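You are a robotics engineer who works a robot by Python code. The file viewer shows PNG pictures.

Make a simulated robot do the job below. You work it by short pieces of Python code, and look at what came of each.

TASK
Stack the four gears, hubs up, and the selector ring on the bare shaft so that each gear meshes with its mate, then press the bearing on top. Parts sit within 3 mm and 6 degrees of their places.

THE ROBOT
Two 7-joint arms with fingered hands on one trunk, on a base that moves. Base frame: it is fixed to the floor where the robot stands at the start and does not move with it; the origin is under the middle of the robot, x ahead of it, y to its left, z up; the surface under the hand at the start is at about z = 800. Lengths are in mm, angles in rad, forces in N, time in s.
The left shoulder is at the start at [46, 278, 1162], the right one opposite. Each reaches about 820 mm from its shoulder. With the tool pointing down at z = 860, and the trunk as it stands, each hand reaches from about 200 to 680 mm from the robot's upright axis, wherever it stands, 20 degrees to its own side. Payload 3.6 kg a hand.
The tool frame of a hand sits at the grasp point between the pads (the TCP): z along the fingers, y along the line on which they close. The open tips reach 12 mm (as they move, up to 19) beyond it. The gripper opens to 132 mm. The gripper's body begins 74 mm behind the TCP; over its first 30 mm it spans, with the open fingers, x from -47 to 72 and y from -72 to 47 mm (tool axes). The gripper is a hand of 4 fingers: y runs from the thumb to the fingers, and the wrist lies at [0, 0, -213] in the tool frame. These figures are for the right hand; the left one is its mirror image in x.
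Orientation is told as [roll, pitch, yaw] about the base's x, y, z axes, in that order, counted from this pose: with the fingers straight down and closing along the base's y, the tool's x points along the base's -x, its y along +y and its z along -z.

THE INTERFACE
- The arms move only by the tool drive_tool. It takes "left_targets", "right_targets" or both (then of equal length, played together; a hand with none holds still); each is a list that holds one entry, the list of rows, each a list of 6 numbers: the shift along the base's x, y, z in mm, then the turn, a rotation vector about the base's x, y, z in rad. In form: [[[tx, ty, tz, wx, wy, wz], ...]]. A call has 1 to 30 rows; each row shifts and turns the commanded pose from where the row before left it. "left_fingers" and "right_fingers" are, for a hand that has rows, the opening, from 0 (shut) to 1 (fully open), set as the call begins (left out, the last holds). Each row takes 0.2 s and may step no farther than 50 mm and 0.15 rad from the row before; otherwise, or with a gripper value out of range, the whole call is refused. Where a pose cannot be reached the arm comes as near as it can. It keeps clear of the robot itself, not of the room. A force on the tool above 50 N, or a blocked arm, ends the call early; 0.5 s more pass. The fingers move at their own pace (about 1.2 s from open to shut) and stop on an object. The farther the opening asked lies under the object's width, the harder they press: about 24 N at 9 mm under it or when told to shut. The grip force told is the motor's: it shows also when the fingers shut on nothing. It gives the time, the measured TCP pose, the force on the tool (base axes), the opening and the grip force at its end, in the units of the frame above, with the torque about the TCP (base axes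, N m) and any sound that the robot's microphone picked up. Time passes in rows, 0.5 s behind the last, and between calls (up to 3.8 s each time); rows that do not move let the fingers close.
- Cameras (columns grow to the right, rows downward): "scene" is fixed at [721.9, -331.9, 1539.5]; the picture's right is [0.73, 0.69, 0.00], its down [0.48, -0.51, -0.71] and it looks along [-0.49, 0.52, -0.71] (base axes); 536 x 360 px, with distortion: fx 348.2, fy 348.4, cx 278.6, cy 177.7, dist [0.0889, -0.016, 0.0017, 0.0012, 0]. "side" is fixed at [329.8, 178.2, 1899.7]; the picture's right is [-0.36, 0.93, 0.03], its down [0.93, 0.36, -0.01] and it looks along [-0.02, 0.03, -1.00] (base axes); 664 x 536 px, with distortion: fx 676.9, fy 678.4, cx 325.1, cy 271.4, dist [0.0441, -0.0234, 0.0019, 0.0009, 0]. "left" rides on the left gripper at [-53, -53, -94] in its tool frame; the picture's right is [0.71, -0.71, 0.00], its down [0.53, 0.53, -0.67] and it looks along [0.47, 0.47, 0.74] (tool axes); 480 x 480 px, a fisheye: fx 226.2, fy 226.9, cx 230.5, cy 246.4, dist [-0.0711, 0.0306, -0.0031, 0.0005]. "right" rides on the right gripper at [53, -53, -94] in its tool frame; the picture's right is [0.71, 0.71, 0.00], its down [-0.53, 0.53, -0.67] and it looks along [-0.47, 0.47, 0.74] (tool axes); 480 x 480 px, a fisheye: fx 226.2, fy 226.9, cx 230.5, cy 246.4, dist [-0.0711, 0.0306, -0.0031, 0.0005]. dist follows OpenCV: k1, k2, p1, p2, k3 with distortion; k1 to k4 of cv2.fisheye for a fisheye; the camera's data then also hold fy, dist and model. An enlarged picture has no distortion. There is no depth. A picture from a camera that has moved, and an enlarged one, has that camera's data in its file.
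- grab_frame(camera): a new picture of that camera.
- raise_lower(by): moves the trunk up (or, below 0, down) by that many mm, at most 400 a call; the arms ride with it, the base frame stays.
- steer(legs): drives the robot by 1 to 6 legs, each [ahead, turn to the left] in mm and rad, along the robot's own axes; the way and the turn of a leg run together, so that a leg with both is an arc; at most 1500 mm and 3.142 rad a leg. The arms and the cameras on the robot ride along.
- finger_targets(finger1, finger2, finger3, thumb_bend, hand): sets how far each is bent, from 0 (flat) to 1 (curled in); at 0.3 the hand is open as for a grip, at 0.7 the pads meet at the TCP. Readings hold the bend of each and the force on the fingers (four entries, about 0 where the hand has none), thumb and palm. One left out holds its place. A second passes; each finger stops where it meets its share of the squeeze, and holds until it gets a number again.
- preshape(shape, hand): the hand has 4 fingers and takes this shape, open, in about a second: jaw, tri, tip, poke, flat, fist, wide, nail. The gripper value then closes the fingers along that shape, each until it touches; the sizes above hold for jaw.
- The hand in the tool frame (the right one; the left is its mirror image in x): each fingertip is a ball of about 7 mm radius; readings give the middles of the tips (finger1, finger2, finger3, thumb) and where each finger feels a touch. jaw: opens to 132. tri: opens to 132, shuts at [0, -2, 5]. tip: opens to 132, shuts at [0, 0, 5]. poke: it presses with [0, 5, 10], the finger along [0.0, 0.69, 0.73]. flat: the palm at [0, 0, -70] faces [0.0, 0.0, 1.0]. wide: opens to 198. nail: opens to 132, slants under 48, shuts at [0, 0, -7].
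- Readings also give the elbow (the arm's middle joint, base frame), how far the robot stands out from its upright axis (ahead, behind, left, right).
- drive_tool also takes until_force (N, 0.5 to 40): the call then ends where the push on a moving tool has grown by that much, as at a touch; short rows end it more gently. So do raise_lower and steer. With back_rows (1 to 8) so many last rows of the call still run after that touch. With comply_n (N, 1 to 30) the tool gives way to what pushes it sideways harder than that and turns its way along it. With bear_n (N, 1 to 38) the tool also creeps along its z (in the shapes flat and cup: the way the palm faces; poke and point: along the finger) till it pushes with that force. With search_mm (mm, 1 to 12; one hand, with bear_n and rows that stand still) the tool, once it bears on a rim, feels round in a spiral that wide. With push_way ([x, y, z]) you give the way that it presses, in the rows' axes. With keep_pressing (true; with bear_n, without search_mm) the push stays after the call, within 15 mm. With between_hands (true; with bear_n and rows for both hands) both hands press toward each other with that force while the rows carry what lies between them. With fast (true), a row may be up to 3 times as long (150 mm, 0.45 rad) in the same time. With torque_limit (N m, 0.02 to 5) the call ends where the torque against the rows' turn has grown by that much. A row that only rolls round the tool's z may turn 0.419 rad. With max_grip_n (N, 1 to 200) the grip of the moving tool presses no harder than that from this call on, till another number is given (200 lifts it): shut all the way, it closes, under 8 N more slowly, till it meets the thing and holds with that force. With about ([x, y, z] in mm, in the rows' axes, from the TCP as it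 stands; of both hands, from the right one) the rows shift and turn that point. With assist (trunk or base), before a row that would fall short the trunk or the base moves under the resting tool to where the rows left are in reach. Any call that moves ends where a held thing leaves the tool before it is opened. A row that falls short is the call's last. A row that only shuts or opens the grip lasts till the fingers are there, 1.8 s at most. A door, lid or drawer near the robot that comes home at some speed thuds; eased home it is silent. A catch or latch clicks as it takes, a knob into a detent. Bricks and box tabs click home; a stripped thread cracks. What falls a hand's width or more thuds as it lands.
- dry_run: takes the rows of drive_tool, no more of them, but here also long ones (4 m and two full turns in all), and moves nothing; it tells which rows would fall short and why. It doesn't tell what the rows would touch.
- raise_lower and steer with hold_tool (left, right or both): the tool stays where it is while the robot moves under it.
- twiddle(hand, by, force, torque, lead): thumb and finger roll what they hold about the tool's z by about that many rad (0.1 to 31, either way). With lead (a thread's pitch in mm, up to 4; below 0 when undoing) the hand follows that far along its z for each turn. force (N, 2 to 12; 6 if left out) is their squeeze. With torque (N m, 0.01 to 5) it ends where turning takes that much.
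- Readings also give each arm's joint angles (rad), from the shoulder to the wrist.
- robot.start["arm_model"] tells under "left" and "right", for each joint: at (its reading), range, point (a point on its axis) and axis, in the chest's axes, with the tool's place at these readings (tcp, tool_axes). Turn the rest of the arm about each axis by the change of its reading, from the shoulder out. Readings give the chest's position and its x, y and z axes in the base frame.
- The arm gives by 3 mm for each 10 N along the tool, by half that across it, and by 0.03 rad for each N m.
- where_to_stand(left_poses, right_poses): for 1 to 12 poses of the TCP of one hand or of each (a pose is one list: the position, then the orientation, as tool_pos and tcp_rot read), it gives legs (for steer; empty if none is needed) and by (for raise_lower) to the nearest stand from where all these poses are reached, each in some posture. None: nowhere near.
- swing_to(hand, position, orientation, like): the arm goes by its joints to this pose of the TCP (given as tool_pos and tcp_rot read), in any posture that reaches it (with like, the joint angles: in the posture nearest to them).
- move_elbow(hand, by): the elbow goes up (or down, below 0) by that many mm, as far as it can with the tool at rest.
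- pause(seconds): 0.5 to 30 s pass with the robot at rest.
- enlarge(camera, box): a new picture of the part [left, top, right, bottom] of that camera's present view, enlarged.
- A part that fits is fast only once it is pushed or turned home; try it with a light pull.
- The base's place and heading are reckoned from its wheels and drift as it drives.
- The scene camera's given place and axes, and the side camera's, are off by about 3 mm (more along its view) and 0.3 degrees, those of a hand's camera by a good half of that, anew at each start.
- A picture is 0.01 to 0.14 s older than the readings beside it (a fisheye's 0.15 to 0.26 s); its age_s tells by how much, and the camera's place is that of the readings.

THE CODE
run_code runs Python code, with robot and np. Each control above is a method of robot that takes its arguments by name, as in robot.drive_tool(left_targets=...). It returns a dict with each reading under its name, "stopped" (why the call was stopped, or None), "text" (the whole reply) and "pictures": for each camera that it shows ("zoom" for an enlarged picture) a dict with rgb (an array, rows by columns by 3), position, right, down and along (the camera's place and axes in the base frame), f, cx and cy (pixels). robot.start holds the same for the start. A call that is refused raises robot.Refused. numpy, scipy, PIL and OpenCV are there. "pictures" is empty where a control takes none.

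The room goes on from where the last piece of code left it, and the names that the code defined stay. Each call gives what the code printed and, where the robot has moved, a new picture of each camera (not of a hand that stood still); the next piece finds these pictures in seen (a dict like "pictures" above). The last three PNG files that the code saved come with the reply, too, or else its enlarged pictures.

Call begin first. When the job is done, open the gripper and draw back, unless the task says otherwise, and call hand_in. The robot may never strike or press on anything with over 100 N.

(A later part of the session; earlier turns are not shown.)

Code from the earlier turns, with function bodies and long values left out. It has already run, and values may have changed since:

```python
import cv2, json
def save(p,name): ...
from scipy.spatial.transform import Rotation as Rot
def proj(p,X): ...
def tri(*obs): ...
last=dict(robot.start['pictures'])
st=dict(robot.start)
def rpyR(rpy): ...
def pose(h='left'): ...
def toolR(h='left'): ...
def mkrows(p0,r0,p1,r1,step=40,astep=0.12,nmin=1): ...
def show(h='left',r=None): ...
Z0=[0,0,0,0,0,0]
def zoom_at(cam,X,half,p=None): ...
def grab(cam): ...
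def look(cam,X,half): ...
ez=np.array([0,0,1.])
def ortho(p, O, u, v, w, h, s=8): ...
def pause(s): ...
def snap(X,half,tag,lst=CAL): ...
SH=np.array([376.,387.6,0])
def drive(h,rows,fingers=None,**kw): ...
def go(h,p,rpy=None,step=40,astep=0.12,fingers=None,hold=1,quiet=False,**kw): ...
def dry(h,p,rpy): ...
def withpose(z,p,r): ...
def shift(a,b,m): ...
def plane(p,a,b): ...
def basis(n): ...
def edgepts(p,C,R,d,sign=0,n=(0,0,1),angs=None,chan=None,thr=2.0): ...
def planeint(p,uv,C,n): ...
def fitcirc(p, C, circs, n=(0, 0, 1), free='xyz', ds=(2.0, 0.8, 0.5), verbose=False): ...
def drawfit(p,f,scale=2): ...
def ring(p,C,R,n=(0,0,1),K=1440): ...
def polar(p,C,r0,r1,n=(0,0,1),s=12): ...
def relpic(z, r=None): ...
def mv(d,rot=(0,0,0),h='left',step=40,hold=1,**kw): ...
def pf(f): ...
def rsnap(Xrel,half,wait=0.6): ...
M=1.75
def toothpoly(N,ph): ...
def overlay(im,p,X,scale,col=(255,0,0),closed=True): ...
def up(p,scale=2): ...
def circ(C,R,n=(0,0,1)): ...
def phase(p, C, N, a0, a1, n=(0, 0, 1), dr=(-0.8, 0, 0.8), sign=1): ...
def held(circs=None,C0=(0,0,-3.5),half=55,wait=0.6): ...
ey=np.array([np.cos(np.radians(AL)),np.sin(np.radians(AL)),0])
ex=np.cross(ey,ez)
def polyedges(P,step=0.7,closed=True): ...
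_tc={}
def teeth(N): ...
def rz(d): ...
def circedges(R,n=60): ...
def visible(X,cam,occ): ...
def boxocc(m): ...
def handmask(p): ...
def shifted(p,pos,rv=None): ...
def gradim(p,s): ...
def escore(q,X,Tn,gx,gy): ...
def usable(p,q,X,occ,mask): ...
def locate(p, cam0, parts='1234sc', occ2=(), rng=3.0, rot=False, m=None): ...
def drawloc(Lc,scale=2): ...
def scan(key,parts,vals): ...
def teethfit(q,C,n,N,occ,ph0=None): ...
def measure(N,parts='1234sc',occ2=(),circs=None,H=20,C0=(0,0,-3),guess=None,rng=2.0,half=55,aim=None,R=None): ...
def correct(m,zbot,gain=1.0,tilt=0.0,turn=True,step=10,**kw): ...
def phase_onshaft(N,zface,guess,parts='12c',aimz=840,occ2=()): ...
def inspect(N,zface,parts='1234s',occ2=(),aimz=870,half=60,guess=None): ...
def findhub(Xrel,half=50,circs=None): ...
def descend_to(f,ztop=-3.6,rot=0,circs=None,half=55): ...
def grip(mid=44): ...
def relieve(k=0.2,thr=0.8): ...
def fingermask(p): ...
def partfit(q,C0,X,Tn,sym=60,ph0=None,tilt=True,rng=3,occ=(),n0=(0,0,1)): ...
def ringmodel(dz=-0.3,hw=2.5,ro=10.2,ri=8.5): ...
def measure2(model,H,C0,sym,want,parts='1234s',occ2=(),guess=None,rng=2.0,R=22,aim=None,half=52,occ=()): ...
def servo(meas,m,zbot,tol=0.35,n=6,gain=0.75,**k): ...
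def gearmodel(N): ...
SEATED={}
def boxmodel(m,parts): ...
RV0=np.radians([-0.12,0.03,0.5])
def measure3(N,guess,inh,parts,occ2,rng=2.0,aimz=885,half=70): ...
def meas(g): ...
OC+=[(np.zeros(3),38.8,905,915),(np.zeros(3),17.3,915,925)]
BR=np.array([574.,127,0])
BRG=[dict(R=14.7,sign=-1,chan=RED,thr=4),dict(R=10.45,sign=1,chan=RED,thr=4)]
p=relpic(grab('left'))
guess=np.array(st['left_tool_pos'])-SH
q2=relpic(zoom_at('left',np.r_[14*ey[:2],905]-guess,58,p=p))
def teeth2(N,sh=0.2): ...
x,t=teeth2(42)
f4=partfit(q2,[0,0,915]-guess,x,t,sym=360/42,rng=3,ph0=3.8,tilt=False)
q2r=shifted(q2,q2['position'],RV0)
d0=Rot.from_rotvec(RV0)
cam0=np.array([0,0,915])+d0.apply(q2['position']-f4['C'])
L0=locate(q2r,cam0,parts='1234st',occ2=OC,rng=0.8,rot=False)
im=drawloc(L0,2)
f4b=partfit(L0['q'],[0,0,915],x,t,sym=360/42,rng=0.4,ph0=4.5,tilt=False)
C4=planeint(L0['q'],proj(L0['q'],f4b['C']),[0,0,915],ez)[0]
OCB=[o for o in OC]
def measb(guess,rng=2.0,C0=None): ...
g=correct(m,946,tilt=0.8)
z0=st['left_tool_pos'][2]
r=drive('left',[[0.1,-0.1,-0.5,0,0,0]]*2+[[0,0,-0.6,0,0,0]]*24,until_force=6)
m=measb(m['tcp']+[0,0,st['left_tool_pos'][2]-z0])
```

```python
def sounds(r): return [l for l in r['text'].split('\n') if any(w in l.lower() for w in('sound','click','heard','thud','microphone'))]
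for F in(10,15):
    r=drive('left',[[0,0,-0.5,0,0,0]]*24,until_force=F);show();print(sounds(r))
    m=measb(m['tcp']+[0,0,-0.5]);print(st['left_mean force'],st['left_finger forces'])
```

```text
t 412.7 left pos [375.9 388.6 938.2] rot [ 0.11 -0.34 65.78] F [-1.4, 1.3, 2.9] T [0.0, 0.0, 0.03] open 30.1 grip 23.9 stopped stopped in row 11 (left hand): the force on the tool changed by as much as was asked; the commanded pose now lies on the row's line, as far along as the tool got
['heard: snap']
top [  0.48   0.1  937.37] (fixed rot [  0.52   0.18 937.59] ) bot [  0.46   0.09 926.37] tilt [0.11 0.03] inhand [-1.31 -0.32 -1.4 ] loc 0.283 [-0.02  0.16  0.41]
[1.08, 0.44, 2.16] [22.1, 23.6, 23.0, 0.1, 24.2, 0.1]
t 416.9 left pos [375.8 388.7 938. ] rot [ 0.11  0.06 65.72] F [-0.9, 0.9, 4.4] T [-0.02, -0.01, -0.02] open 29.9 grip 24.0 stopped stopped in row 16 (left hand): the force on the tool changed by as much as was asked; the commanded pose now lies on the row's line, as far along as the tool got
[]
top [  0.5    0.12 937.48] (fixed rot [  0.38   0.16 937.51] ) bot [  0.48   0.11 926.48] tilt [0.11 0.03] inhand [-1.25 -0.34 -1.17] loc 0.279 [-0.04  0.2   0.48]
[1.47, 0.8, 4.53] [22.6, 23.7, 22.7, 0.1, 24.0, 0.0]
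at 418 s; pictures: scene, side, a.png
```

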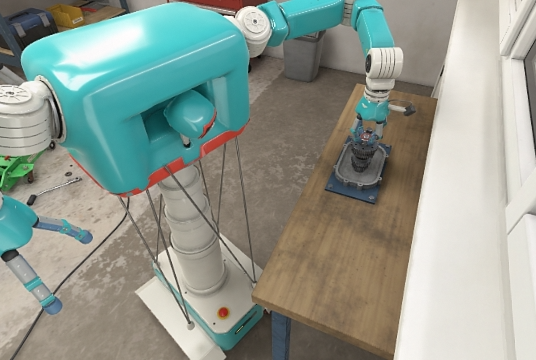

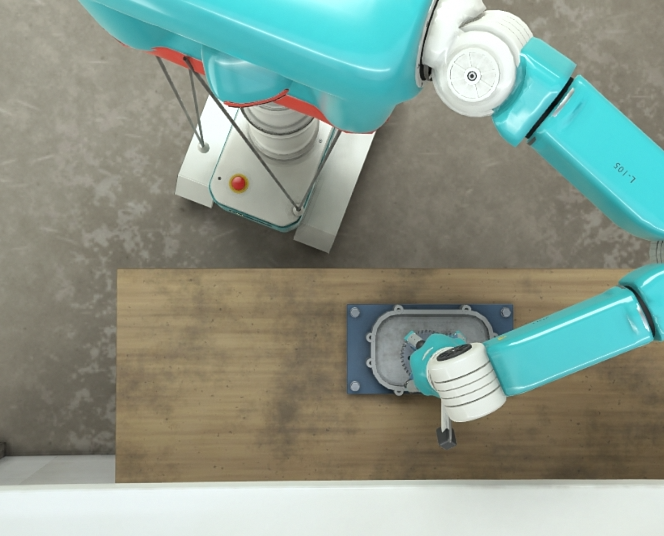

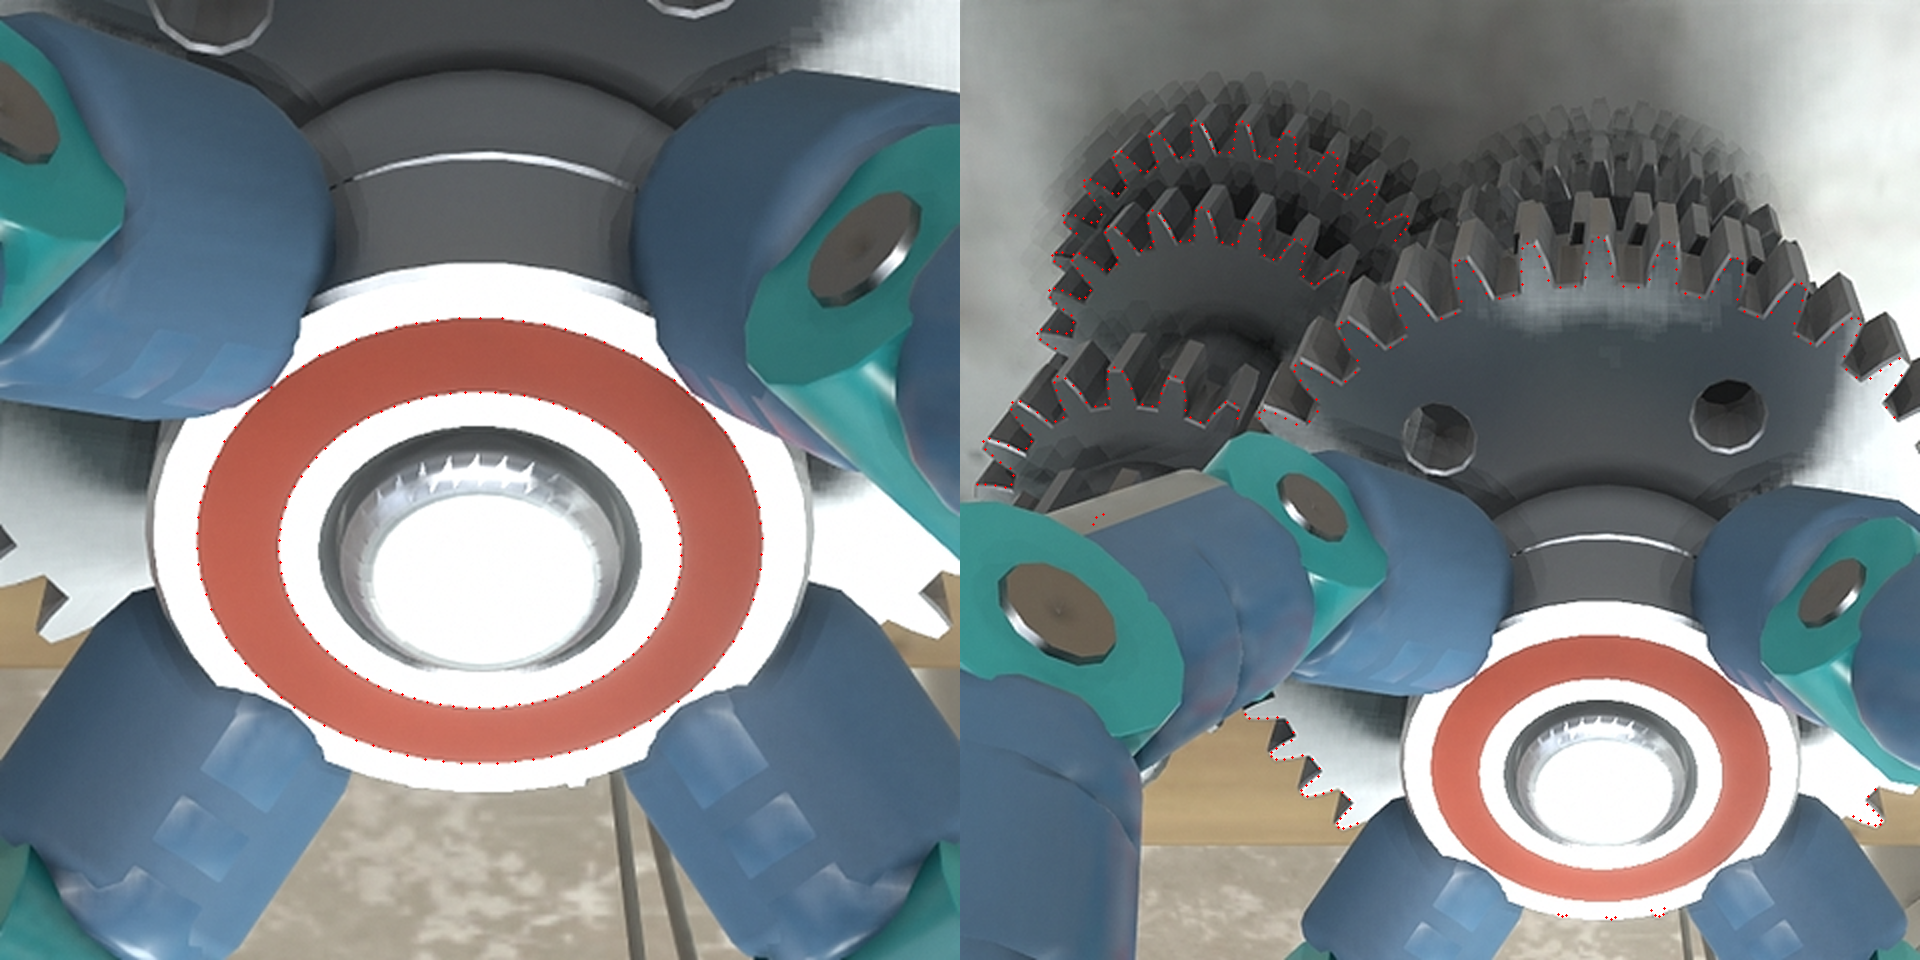

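```python
r=drive('left',[[0,0,0.4,0,0,0]]*14,until_force=8);show();print(sounds(r))
m=measb(m['tcp']+[0,0,0.5]);print(st['left_mean force'],st['left_finger forces'])
```

```text
t 421.1 left pos [375.7 388.6 938.5] rot [ 0.   -0.06 65.72] F [0.9, 2.0, -4.4] T [0.0, 0.03, 0.01] open 30.0 grip 24.2 stopped stopped in row 14 (left hand): the force on the tool changed by as much as was asked; the commanded pose now lies on the row's line, as far along as the tool got
[]
top [  0.53   0.14 937.47] (fixed rot [  0.37   0.19 937.49] ) bot [  0.51   0.13 926.47] tilt [0.14 0.06] inhand [-1.21 -0.22 -1.58] loc 0.279 [-0.06  0.24  0.47]
[0.39, 1.99, -2.49] [21.7, 23.9, 22.4, 0.0, 22.9, 0.1]
at 422 s; pictures: scene, side, a.png
```

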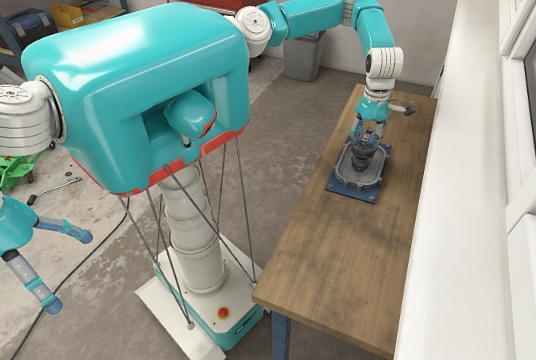

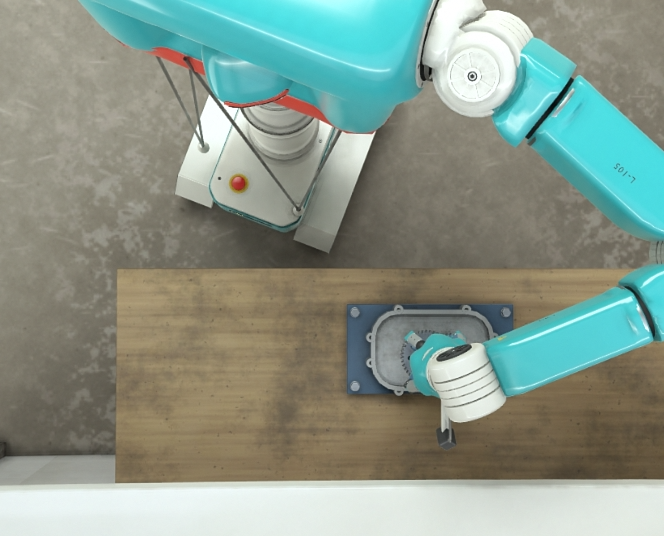

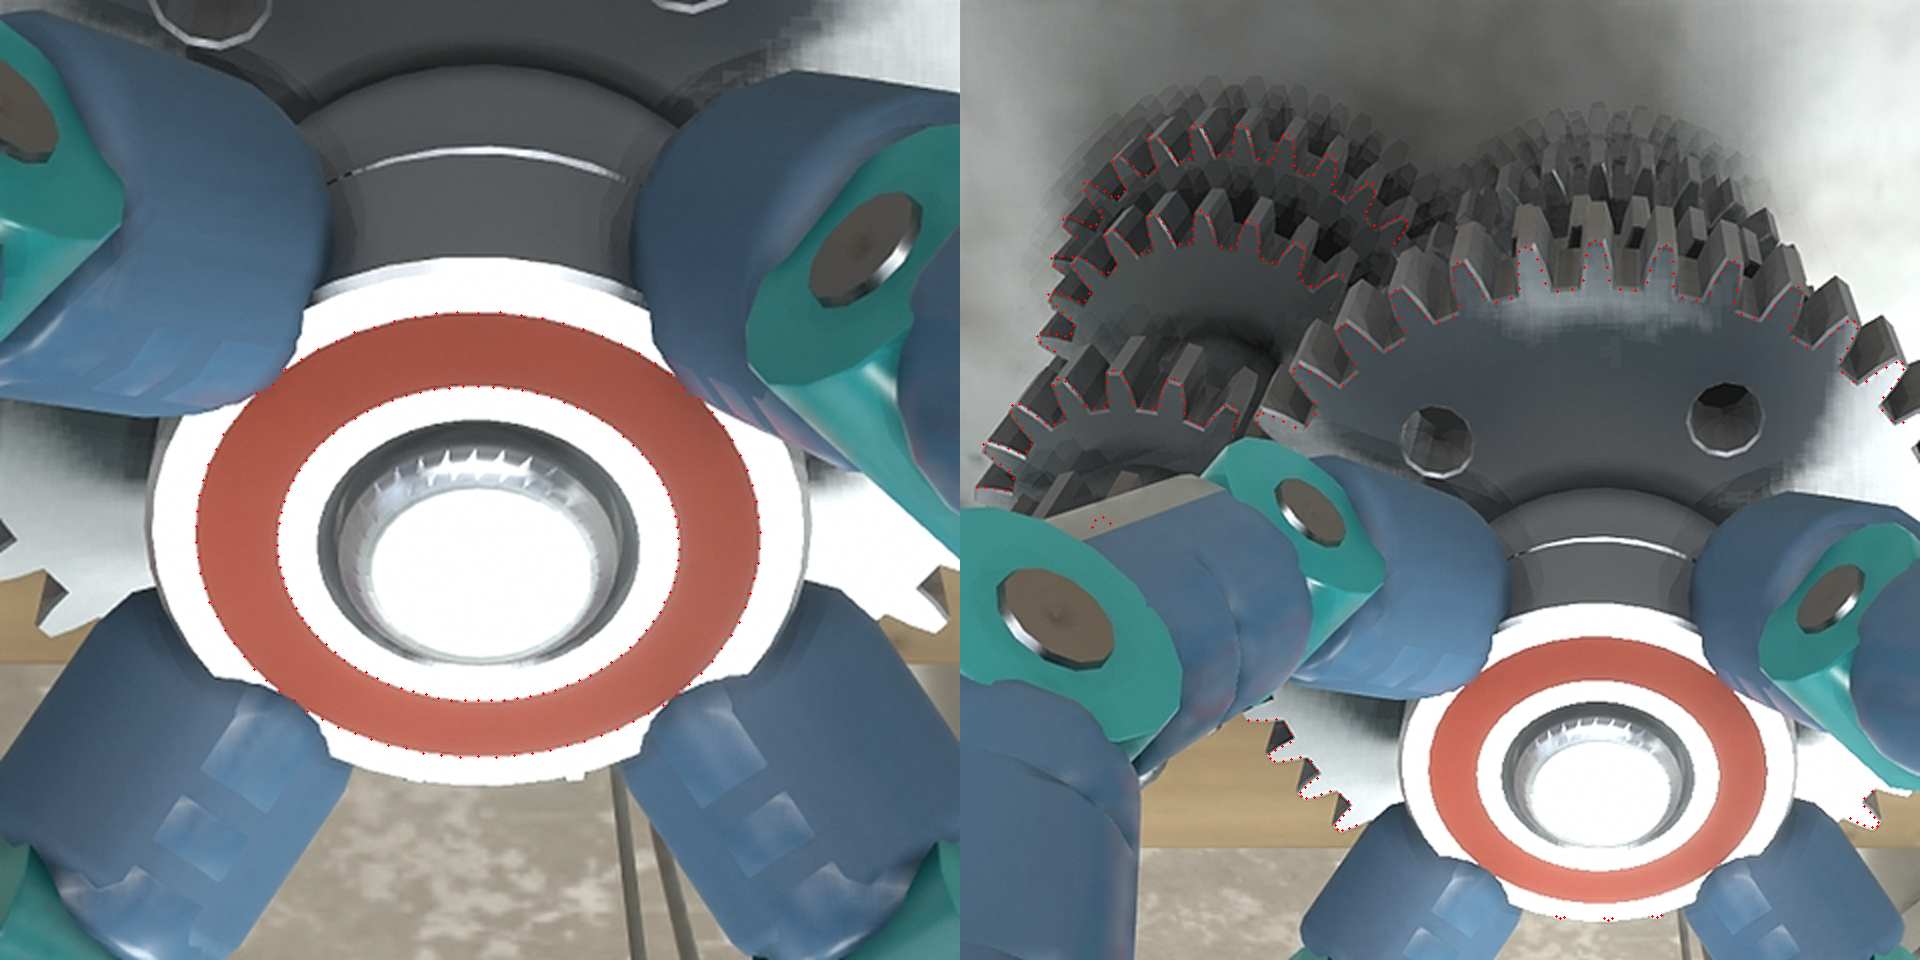

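```python
mv([0,0.2,-0.5])
r=drive('left',[Z0]*5,fingers=50/132);print(st['left_finger forces'],sounds(r))
mv([0,0,70],step=6,until_force=5)
drive('left',[Z0]*4,fingers=1.0)
go('left',SH+[0,0,1030],(0,0,-24))
P=SH+22*ey-120*ex
print(dry('left',P+[0,0,1030],(0,0,-114)))
go('left',P+[0,0,1030],(0,0,-114))
go('left',P+[0,0,945],(0,0,-114),step=20)
pause(0.6)
V3=look('left',SH+18*ey+[0,0,880],62)
Lf=locate(V3,V3['position']-SH,parts='1234h',occ2=OC+[(np.zeros(3),17.6,925,937)],rng=3.5,rot=True);print(Lf['cam'],Lf['score'])
im=ortho(Lf['q'],18*ey+[0,0,880],-ey,ez,140,160,7)
for z in range(810,951,10):
    y=int((960-z)*7);cv2.line(im,(0,y),(40,y),(255,0,0),1);cv2.putText(im,str(z),(42,y+4),0,0.45,(255,0,0),1)
save(im,'a.png')
im=up(Lf['q'],2)
for N,z in[(26,839),(31,859),(36,895),(42,915)]: overlay(im,Lf['q'],circ([0,0,z],N*M/2+M)[38:68],2,(0,255,0),closed=False)
overlay(im,Lf['q'],circ([0,0,937],14.68),2,(0,255,0))
save(im,'b.png')
z=look('scene',SH+[0,0,880],30);save(up(z),'c.png')
```

```text
t 422.6 left pos [375.7 388.6 938.3] rot [ 0.   -0.06 65.72] F [1.2, 2.1, -1.3] T [0.02, -0.03, -0.05] open 30.5 grip 23.6 stopped None
[0.1, 0.2, 0.0, 0.0, 0.0, 0.0] []
t 427.9 left pos [ 375.5  387.9 1008.2] rot [ 0.   -0.06 65.83] F [-0.2, 0.4, -1.1] T [0.0, -0.01, 0.01] open 51.0 grip 0.1 stopped None
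t 432.8 left pos [ 376.3  385.8 1030.6] rot [  0.11   0.17 -23.95] F [-1.0, -0.3, -0.4] T [0.04, 0.0, 0.01] open 131.7 grip 0.1 stopped None
every row is in reach
t 436.2 left pos [ 255.1  365.6 1031.5] rot [   0.17    0.   -113.85] F [-0.2, -0.1, -0.3] T [-0.02, 0.01, -0.02] open 131.7 grip 0.0 stopped None
t 438.0 left pos [258.  363.7 945.4] rot [   0.17   -0.06 -113.73] F [0.0, -0.6, -0.6] T [-0.01, 0.02, 0.01] open 131.7 grip 0.1 stopped None
[-187.165  -51.263 1038.728] 0.43023723777275874
at 439 s; pictures: scene, left, side, a.png, b.png, c.png
```

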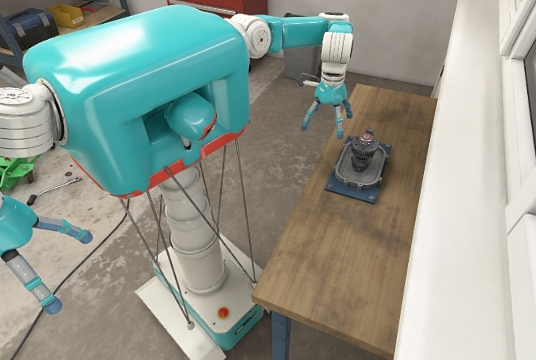

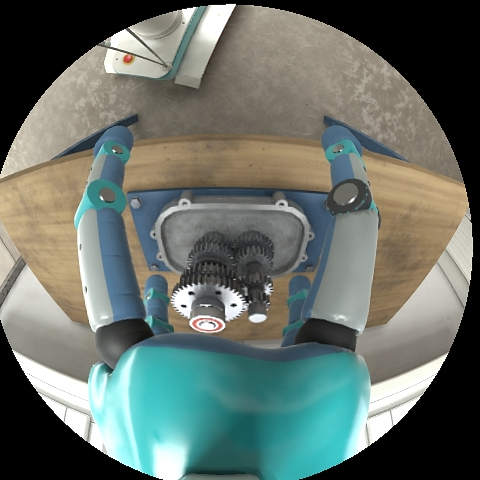

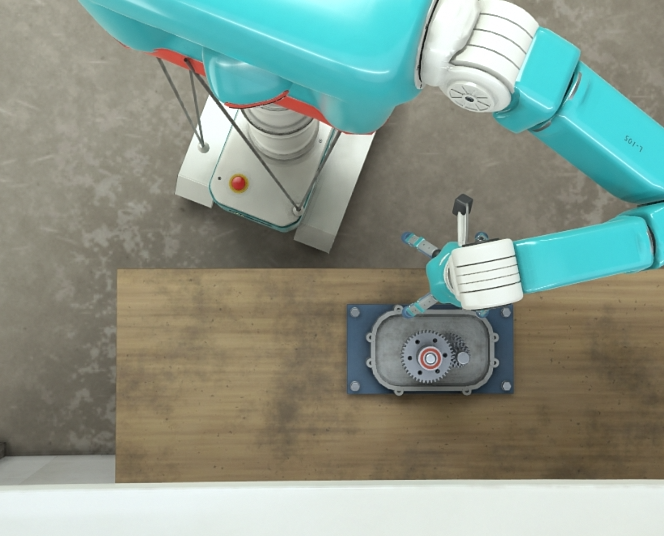

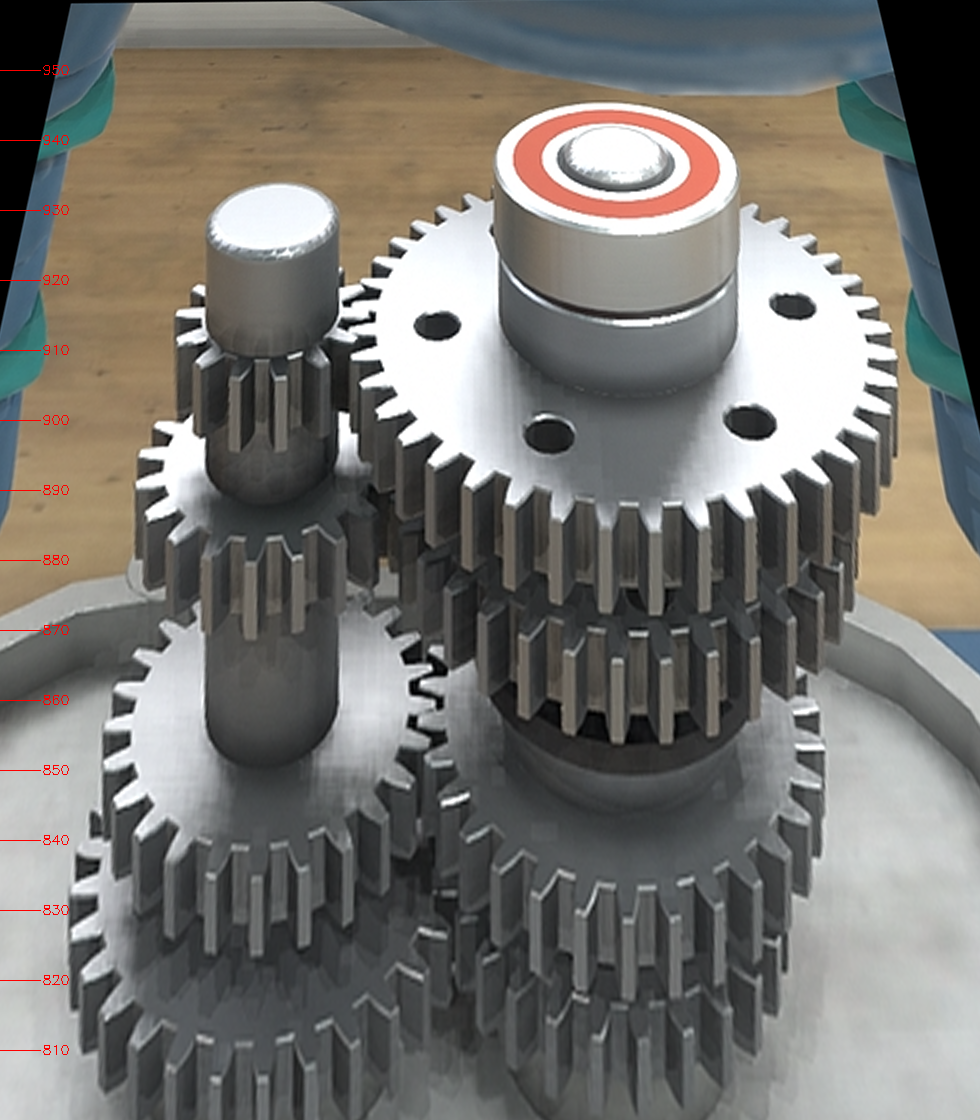

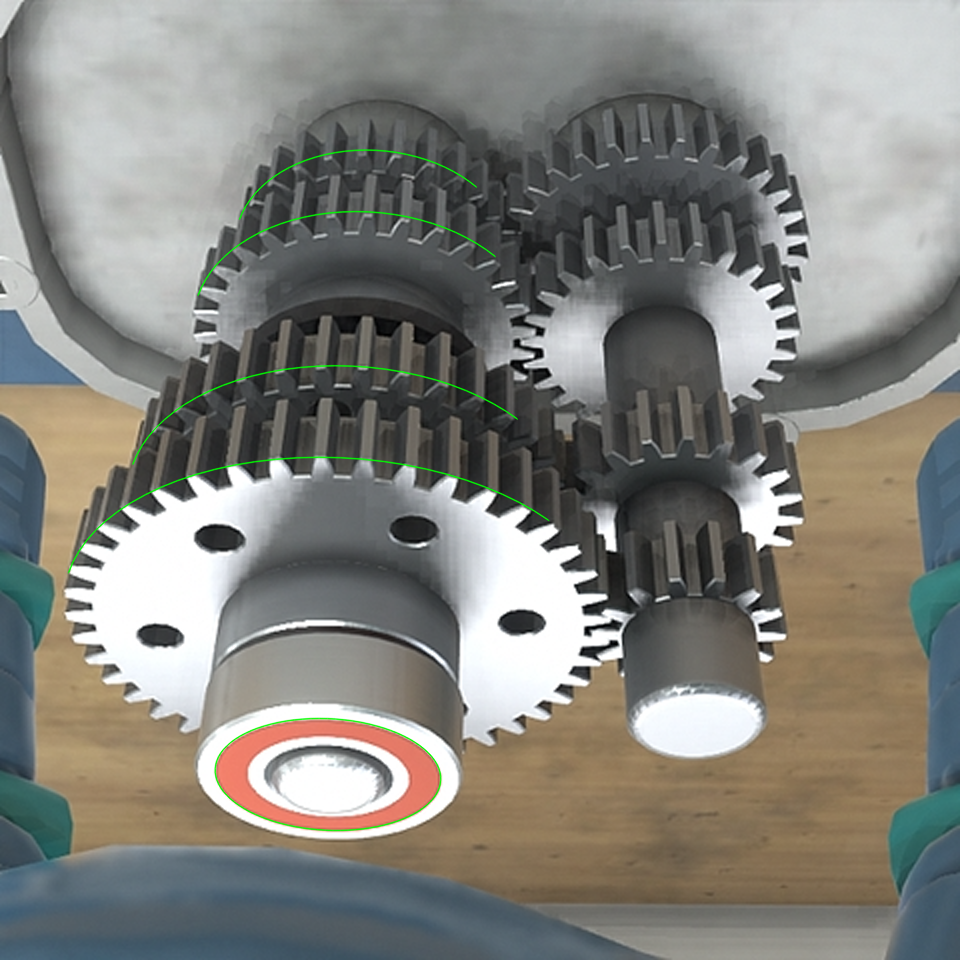

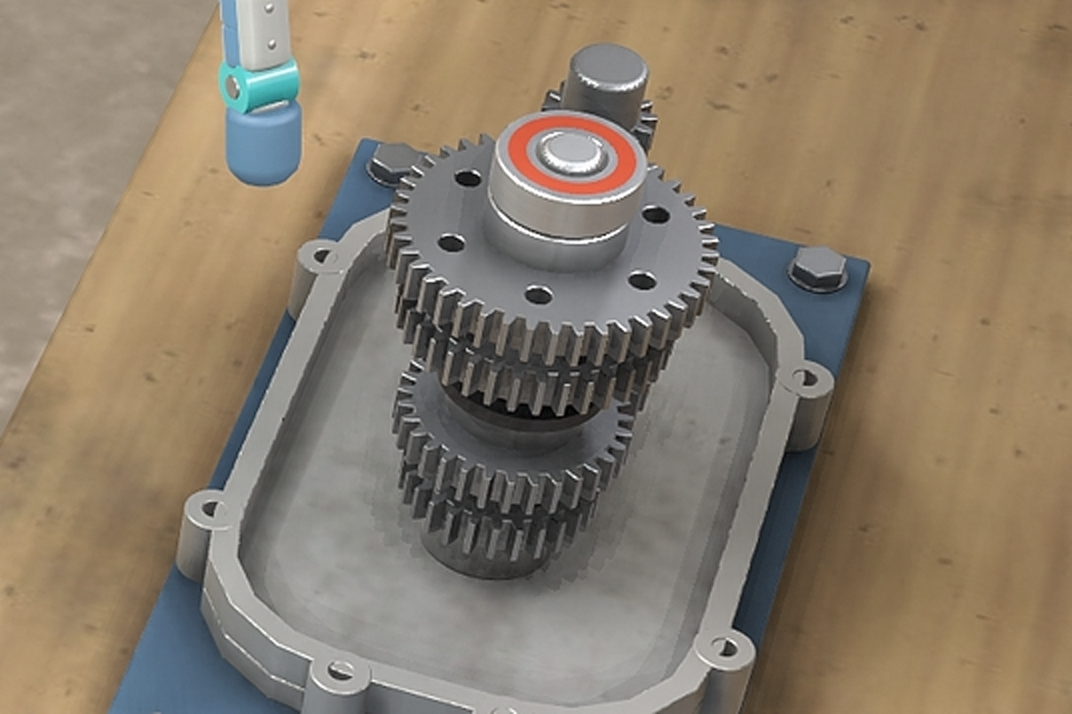

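```python
go('left',P+[0,0,1060],(0,0,-114),step=25)
print(dry('left',[270,400,1120],(0,0,-24)))
go('left',[270,400,1120],(0,0,-24),step=25)
r=pause(2.0);print(sounds(r),st['left_opening'],st['right_opening'])
z=look('scene',SH+[0,0,880],34);save(up(z),'c.png')
```

```text
t 440.3 left pos [ 257.   363.5 1061.9] rot [   0.17   -0.06 -113.73] F [-0.4, -0.2, -0.3] T [0.03, 0.02, -0.02] open 131.7 grip 0.0 stopped None
every row is in reach
t 443.6 left pos [ 269.1  398.7 1120.1] rot [  0.23   0.11 -23.84] F [1.3, 0.5, 0.6] T [0.0, -0.01, 0.0] open 131.7 grip 0.0 stopped None
[] 131.7 131.6
at 446 s; pictures: scene, left, side, c.png
```

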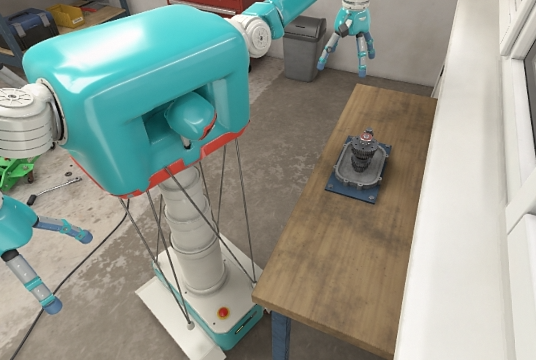

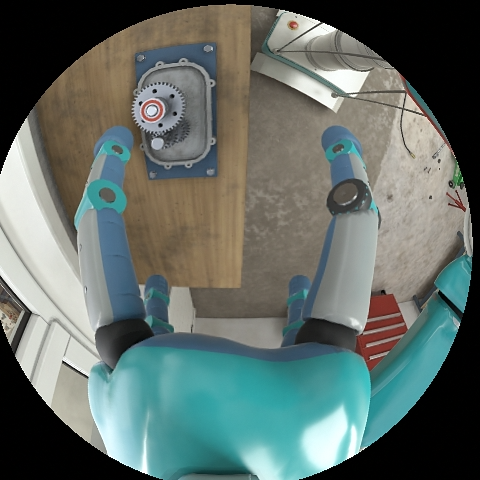

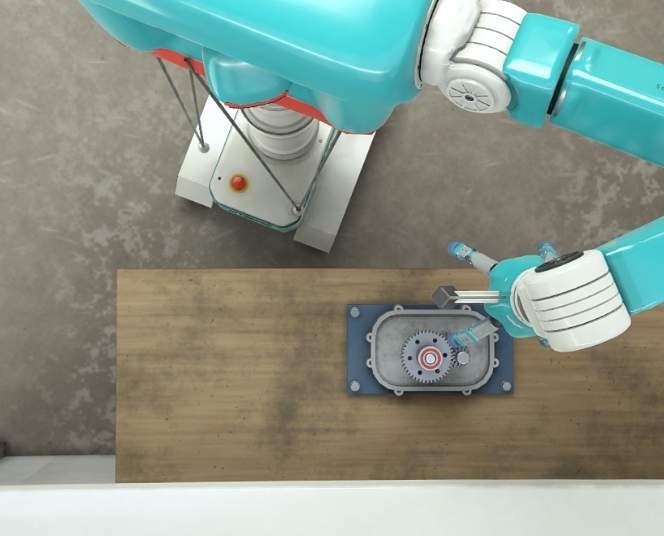

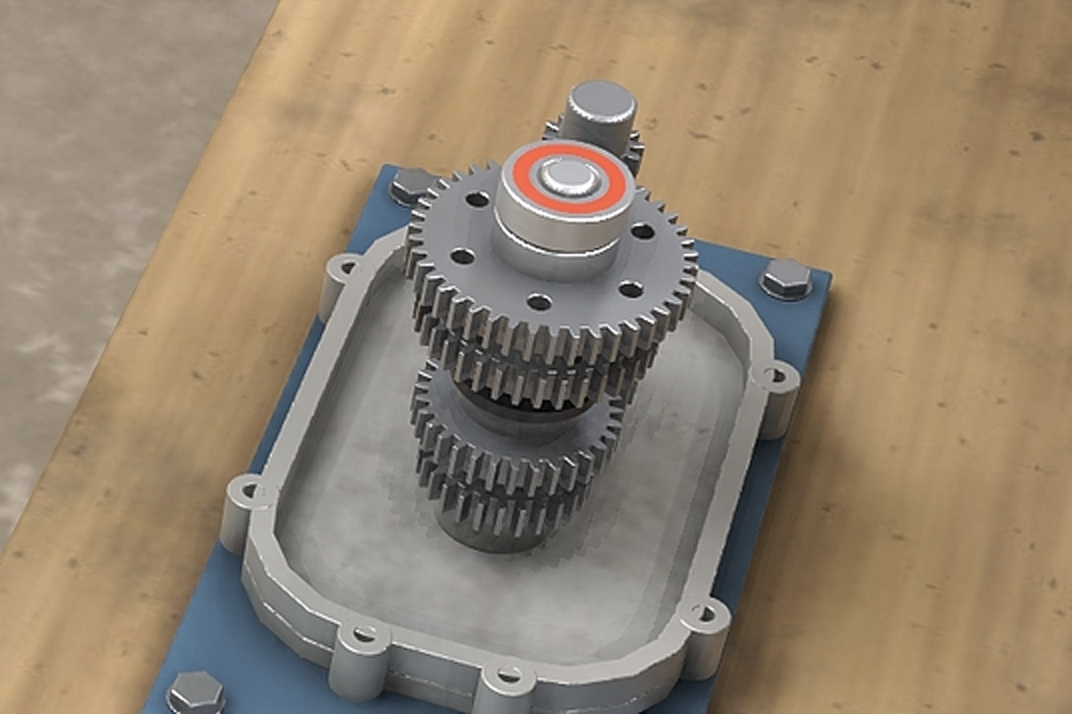

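Request:
hand_in()

```text
Handed in.
```

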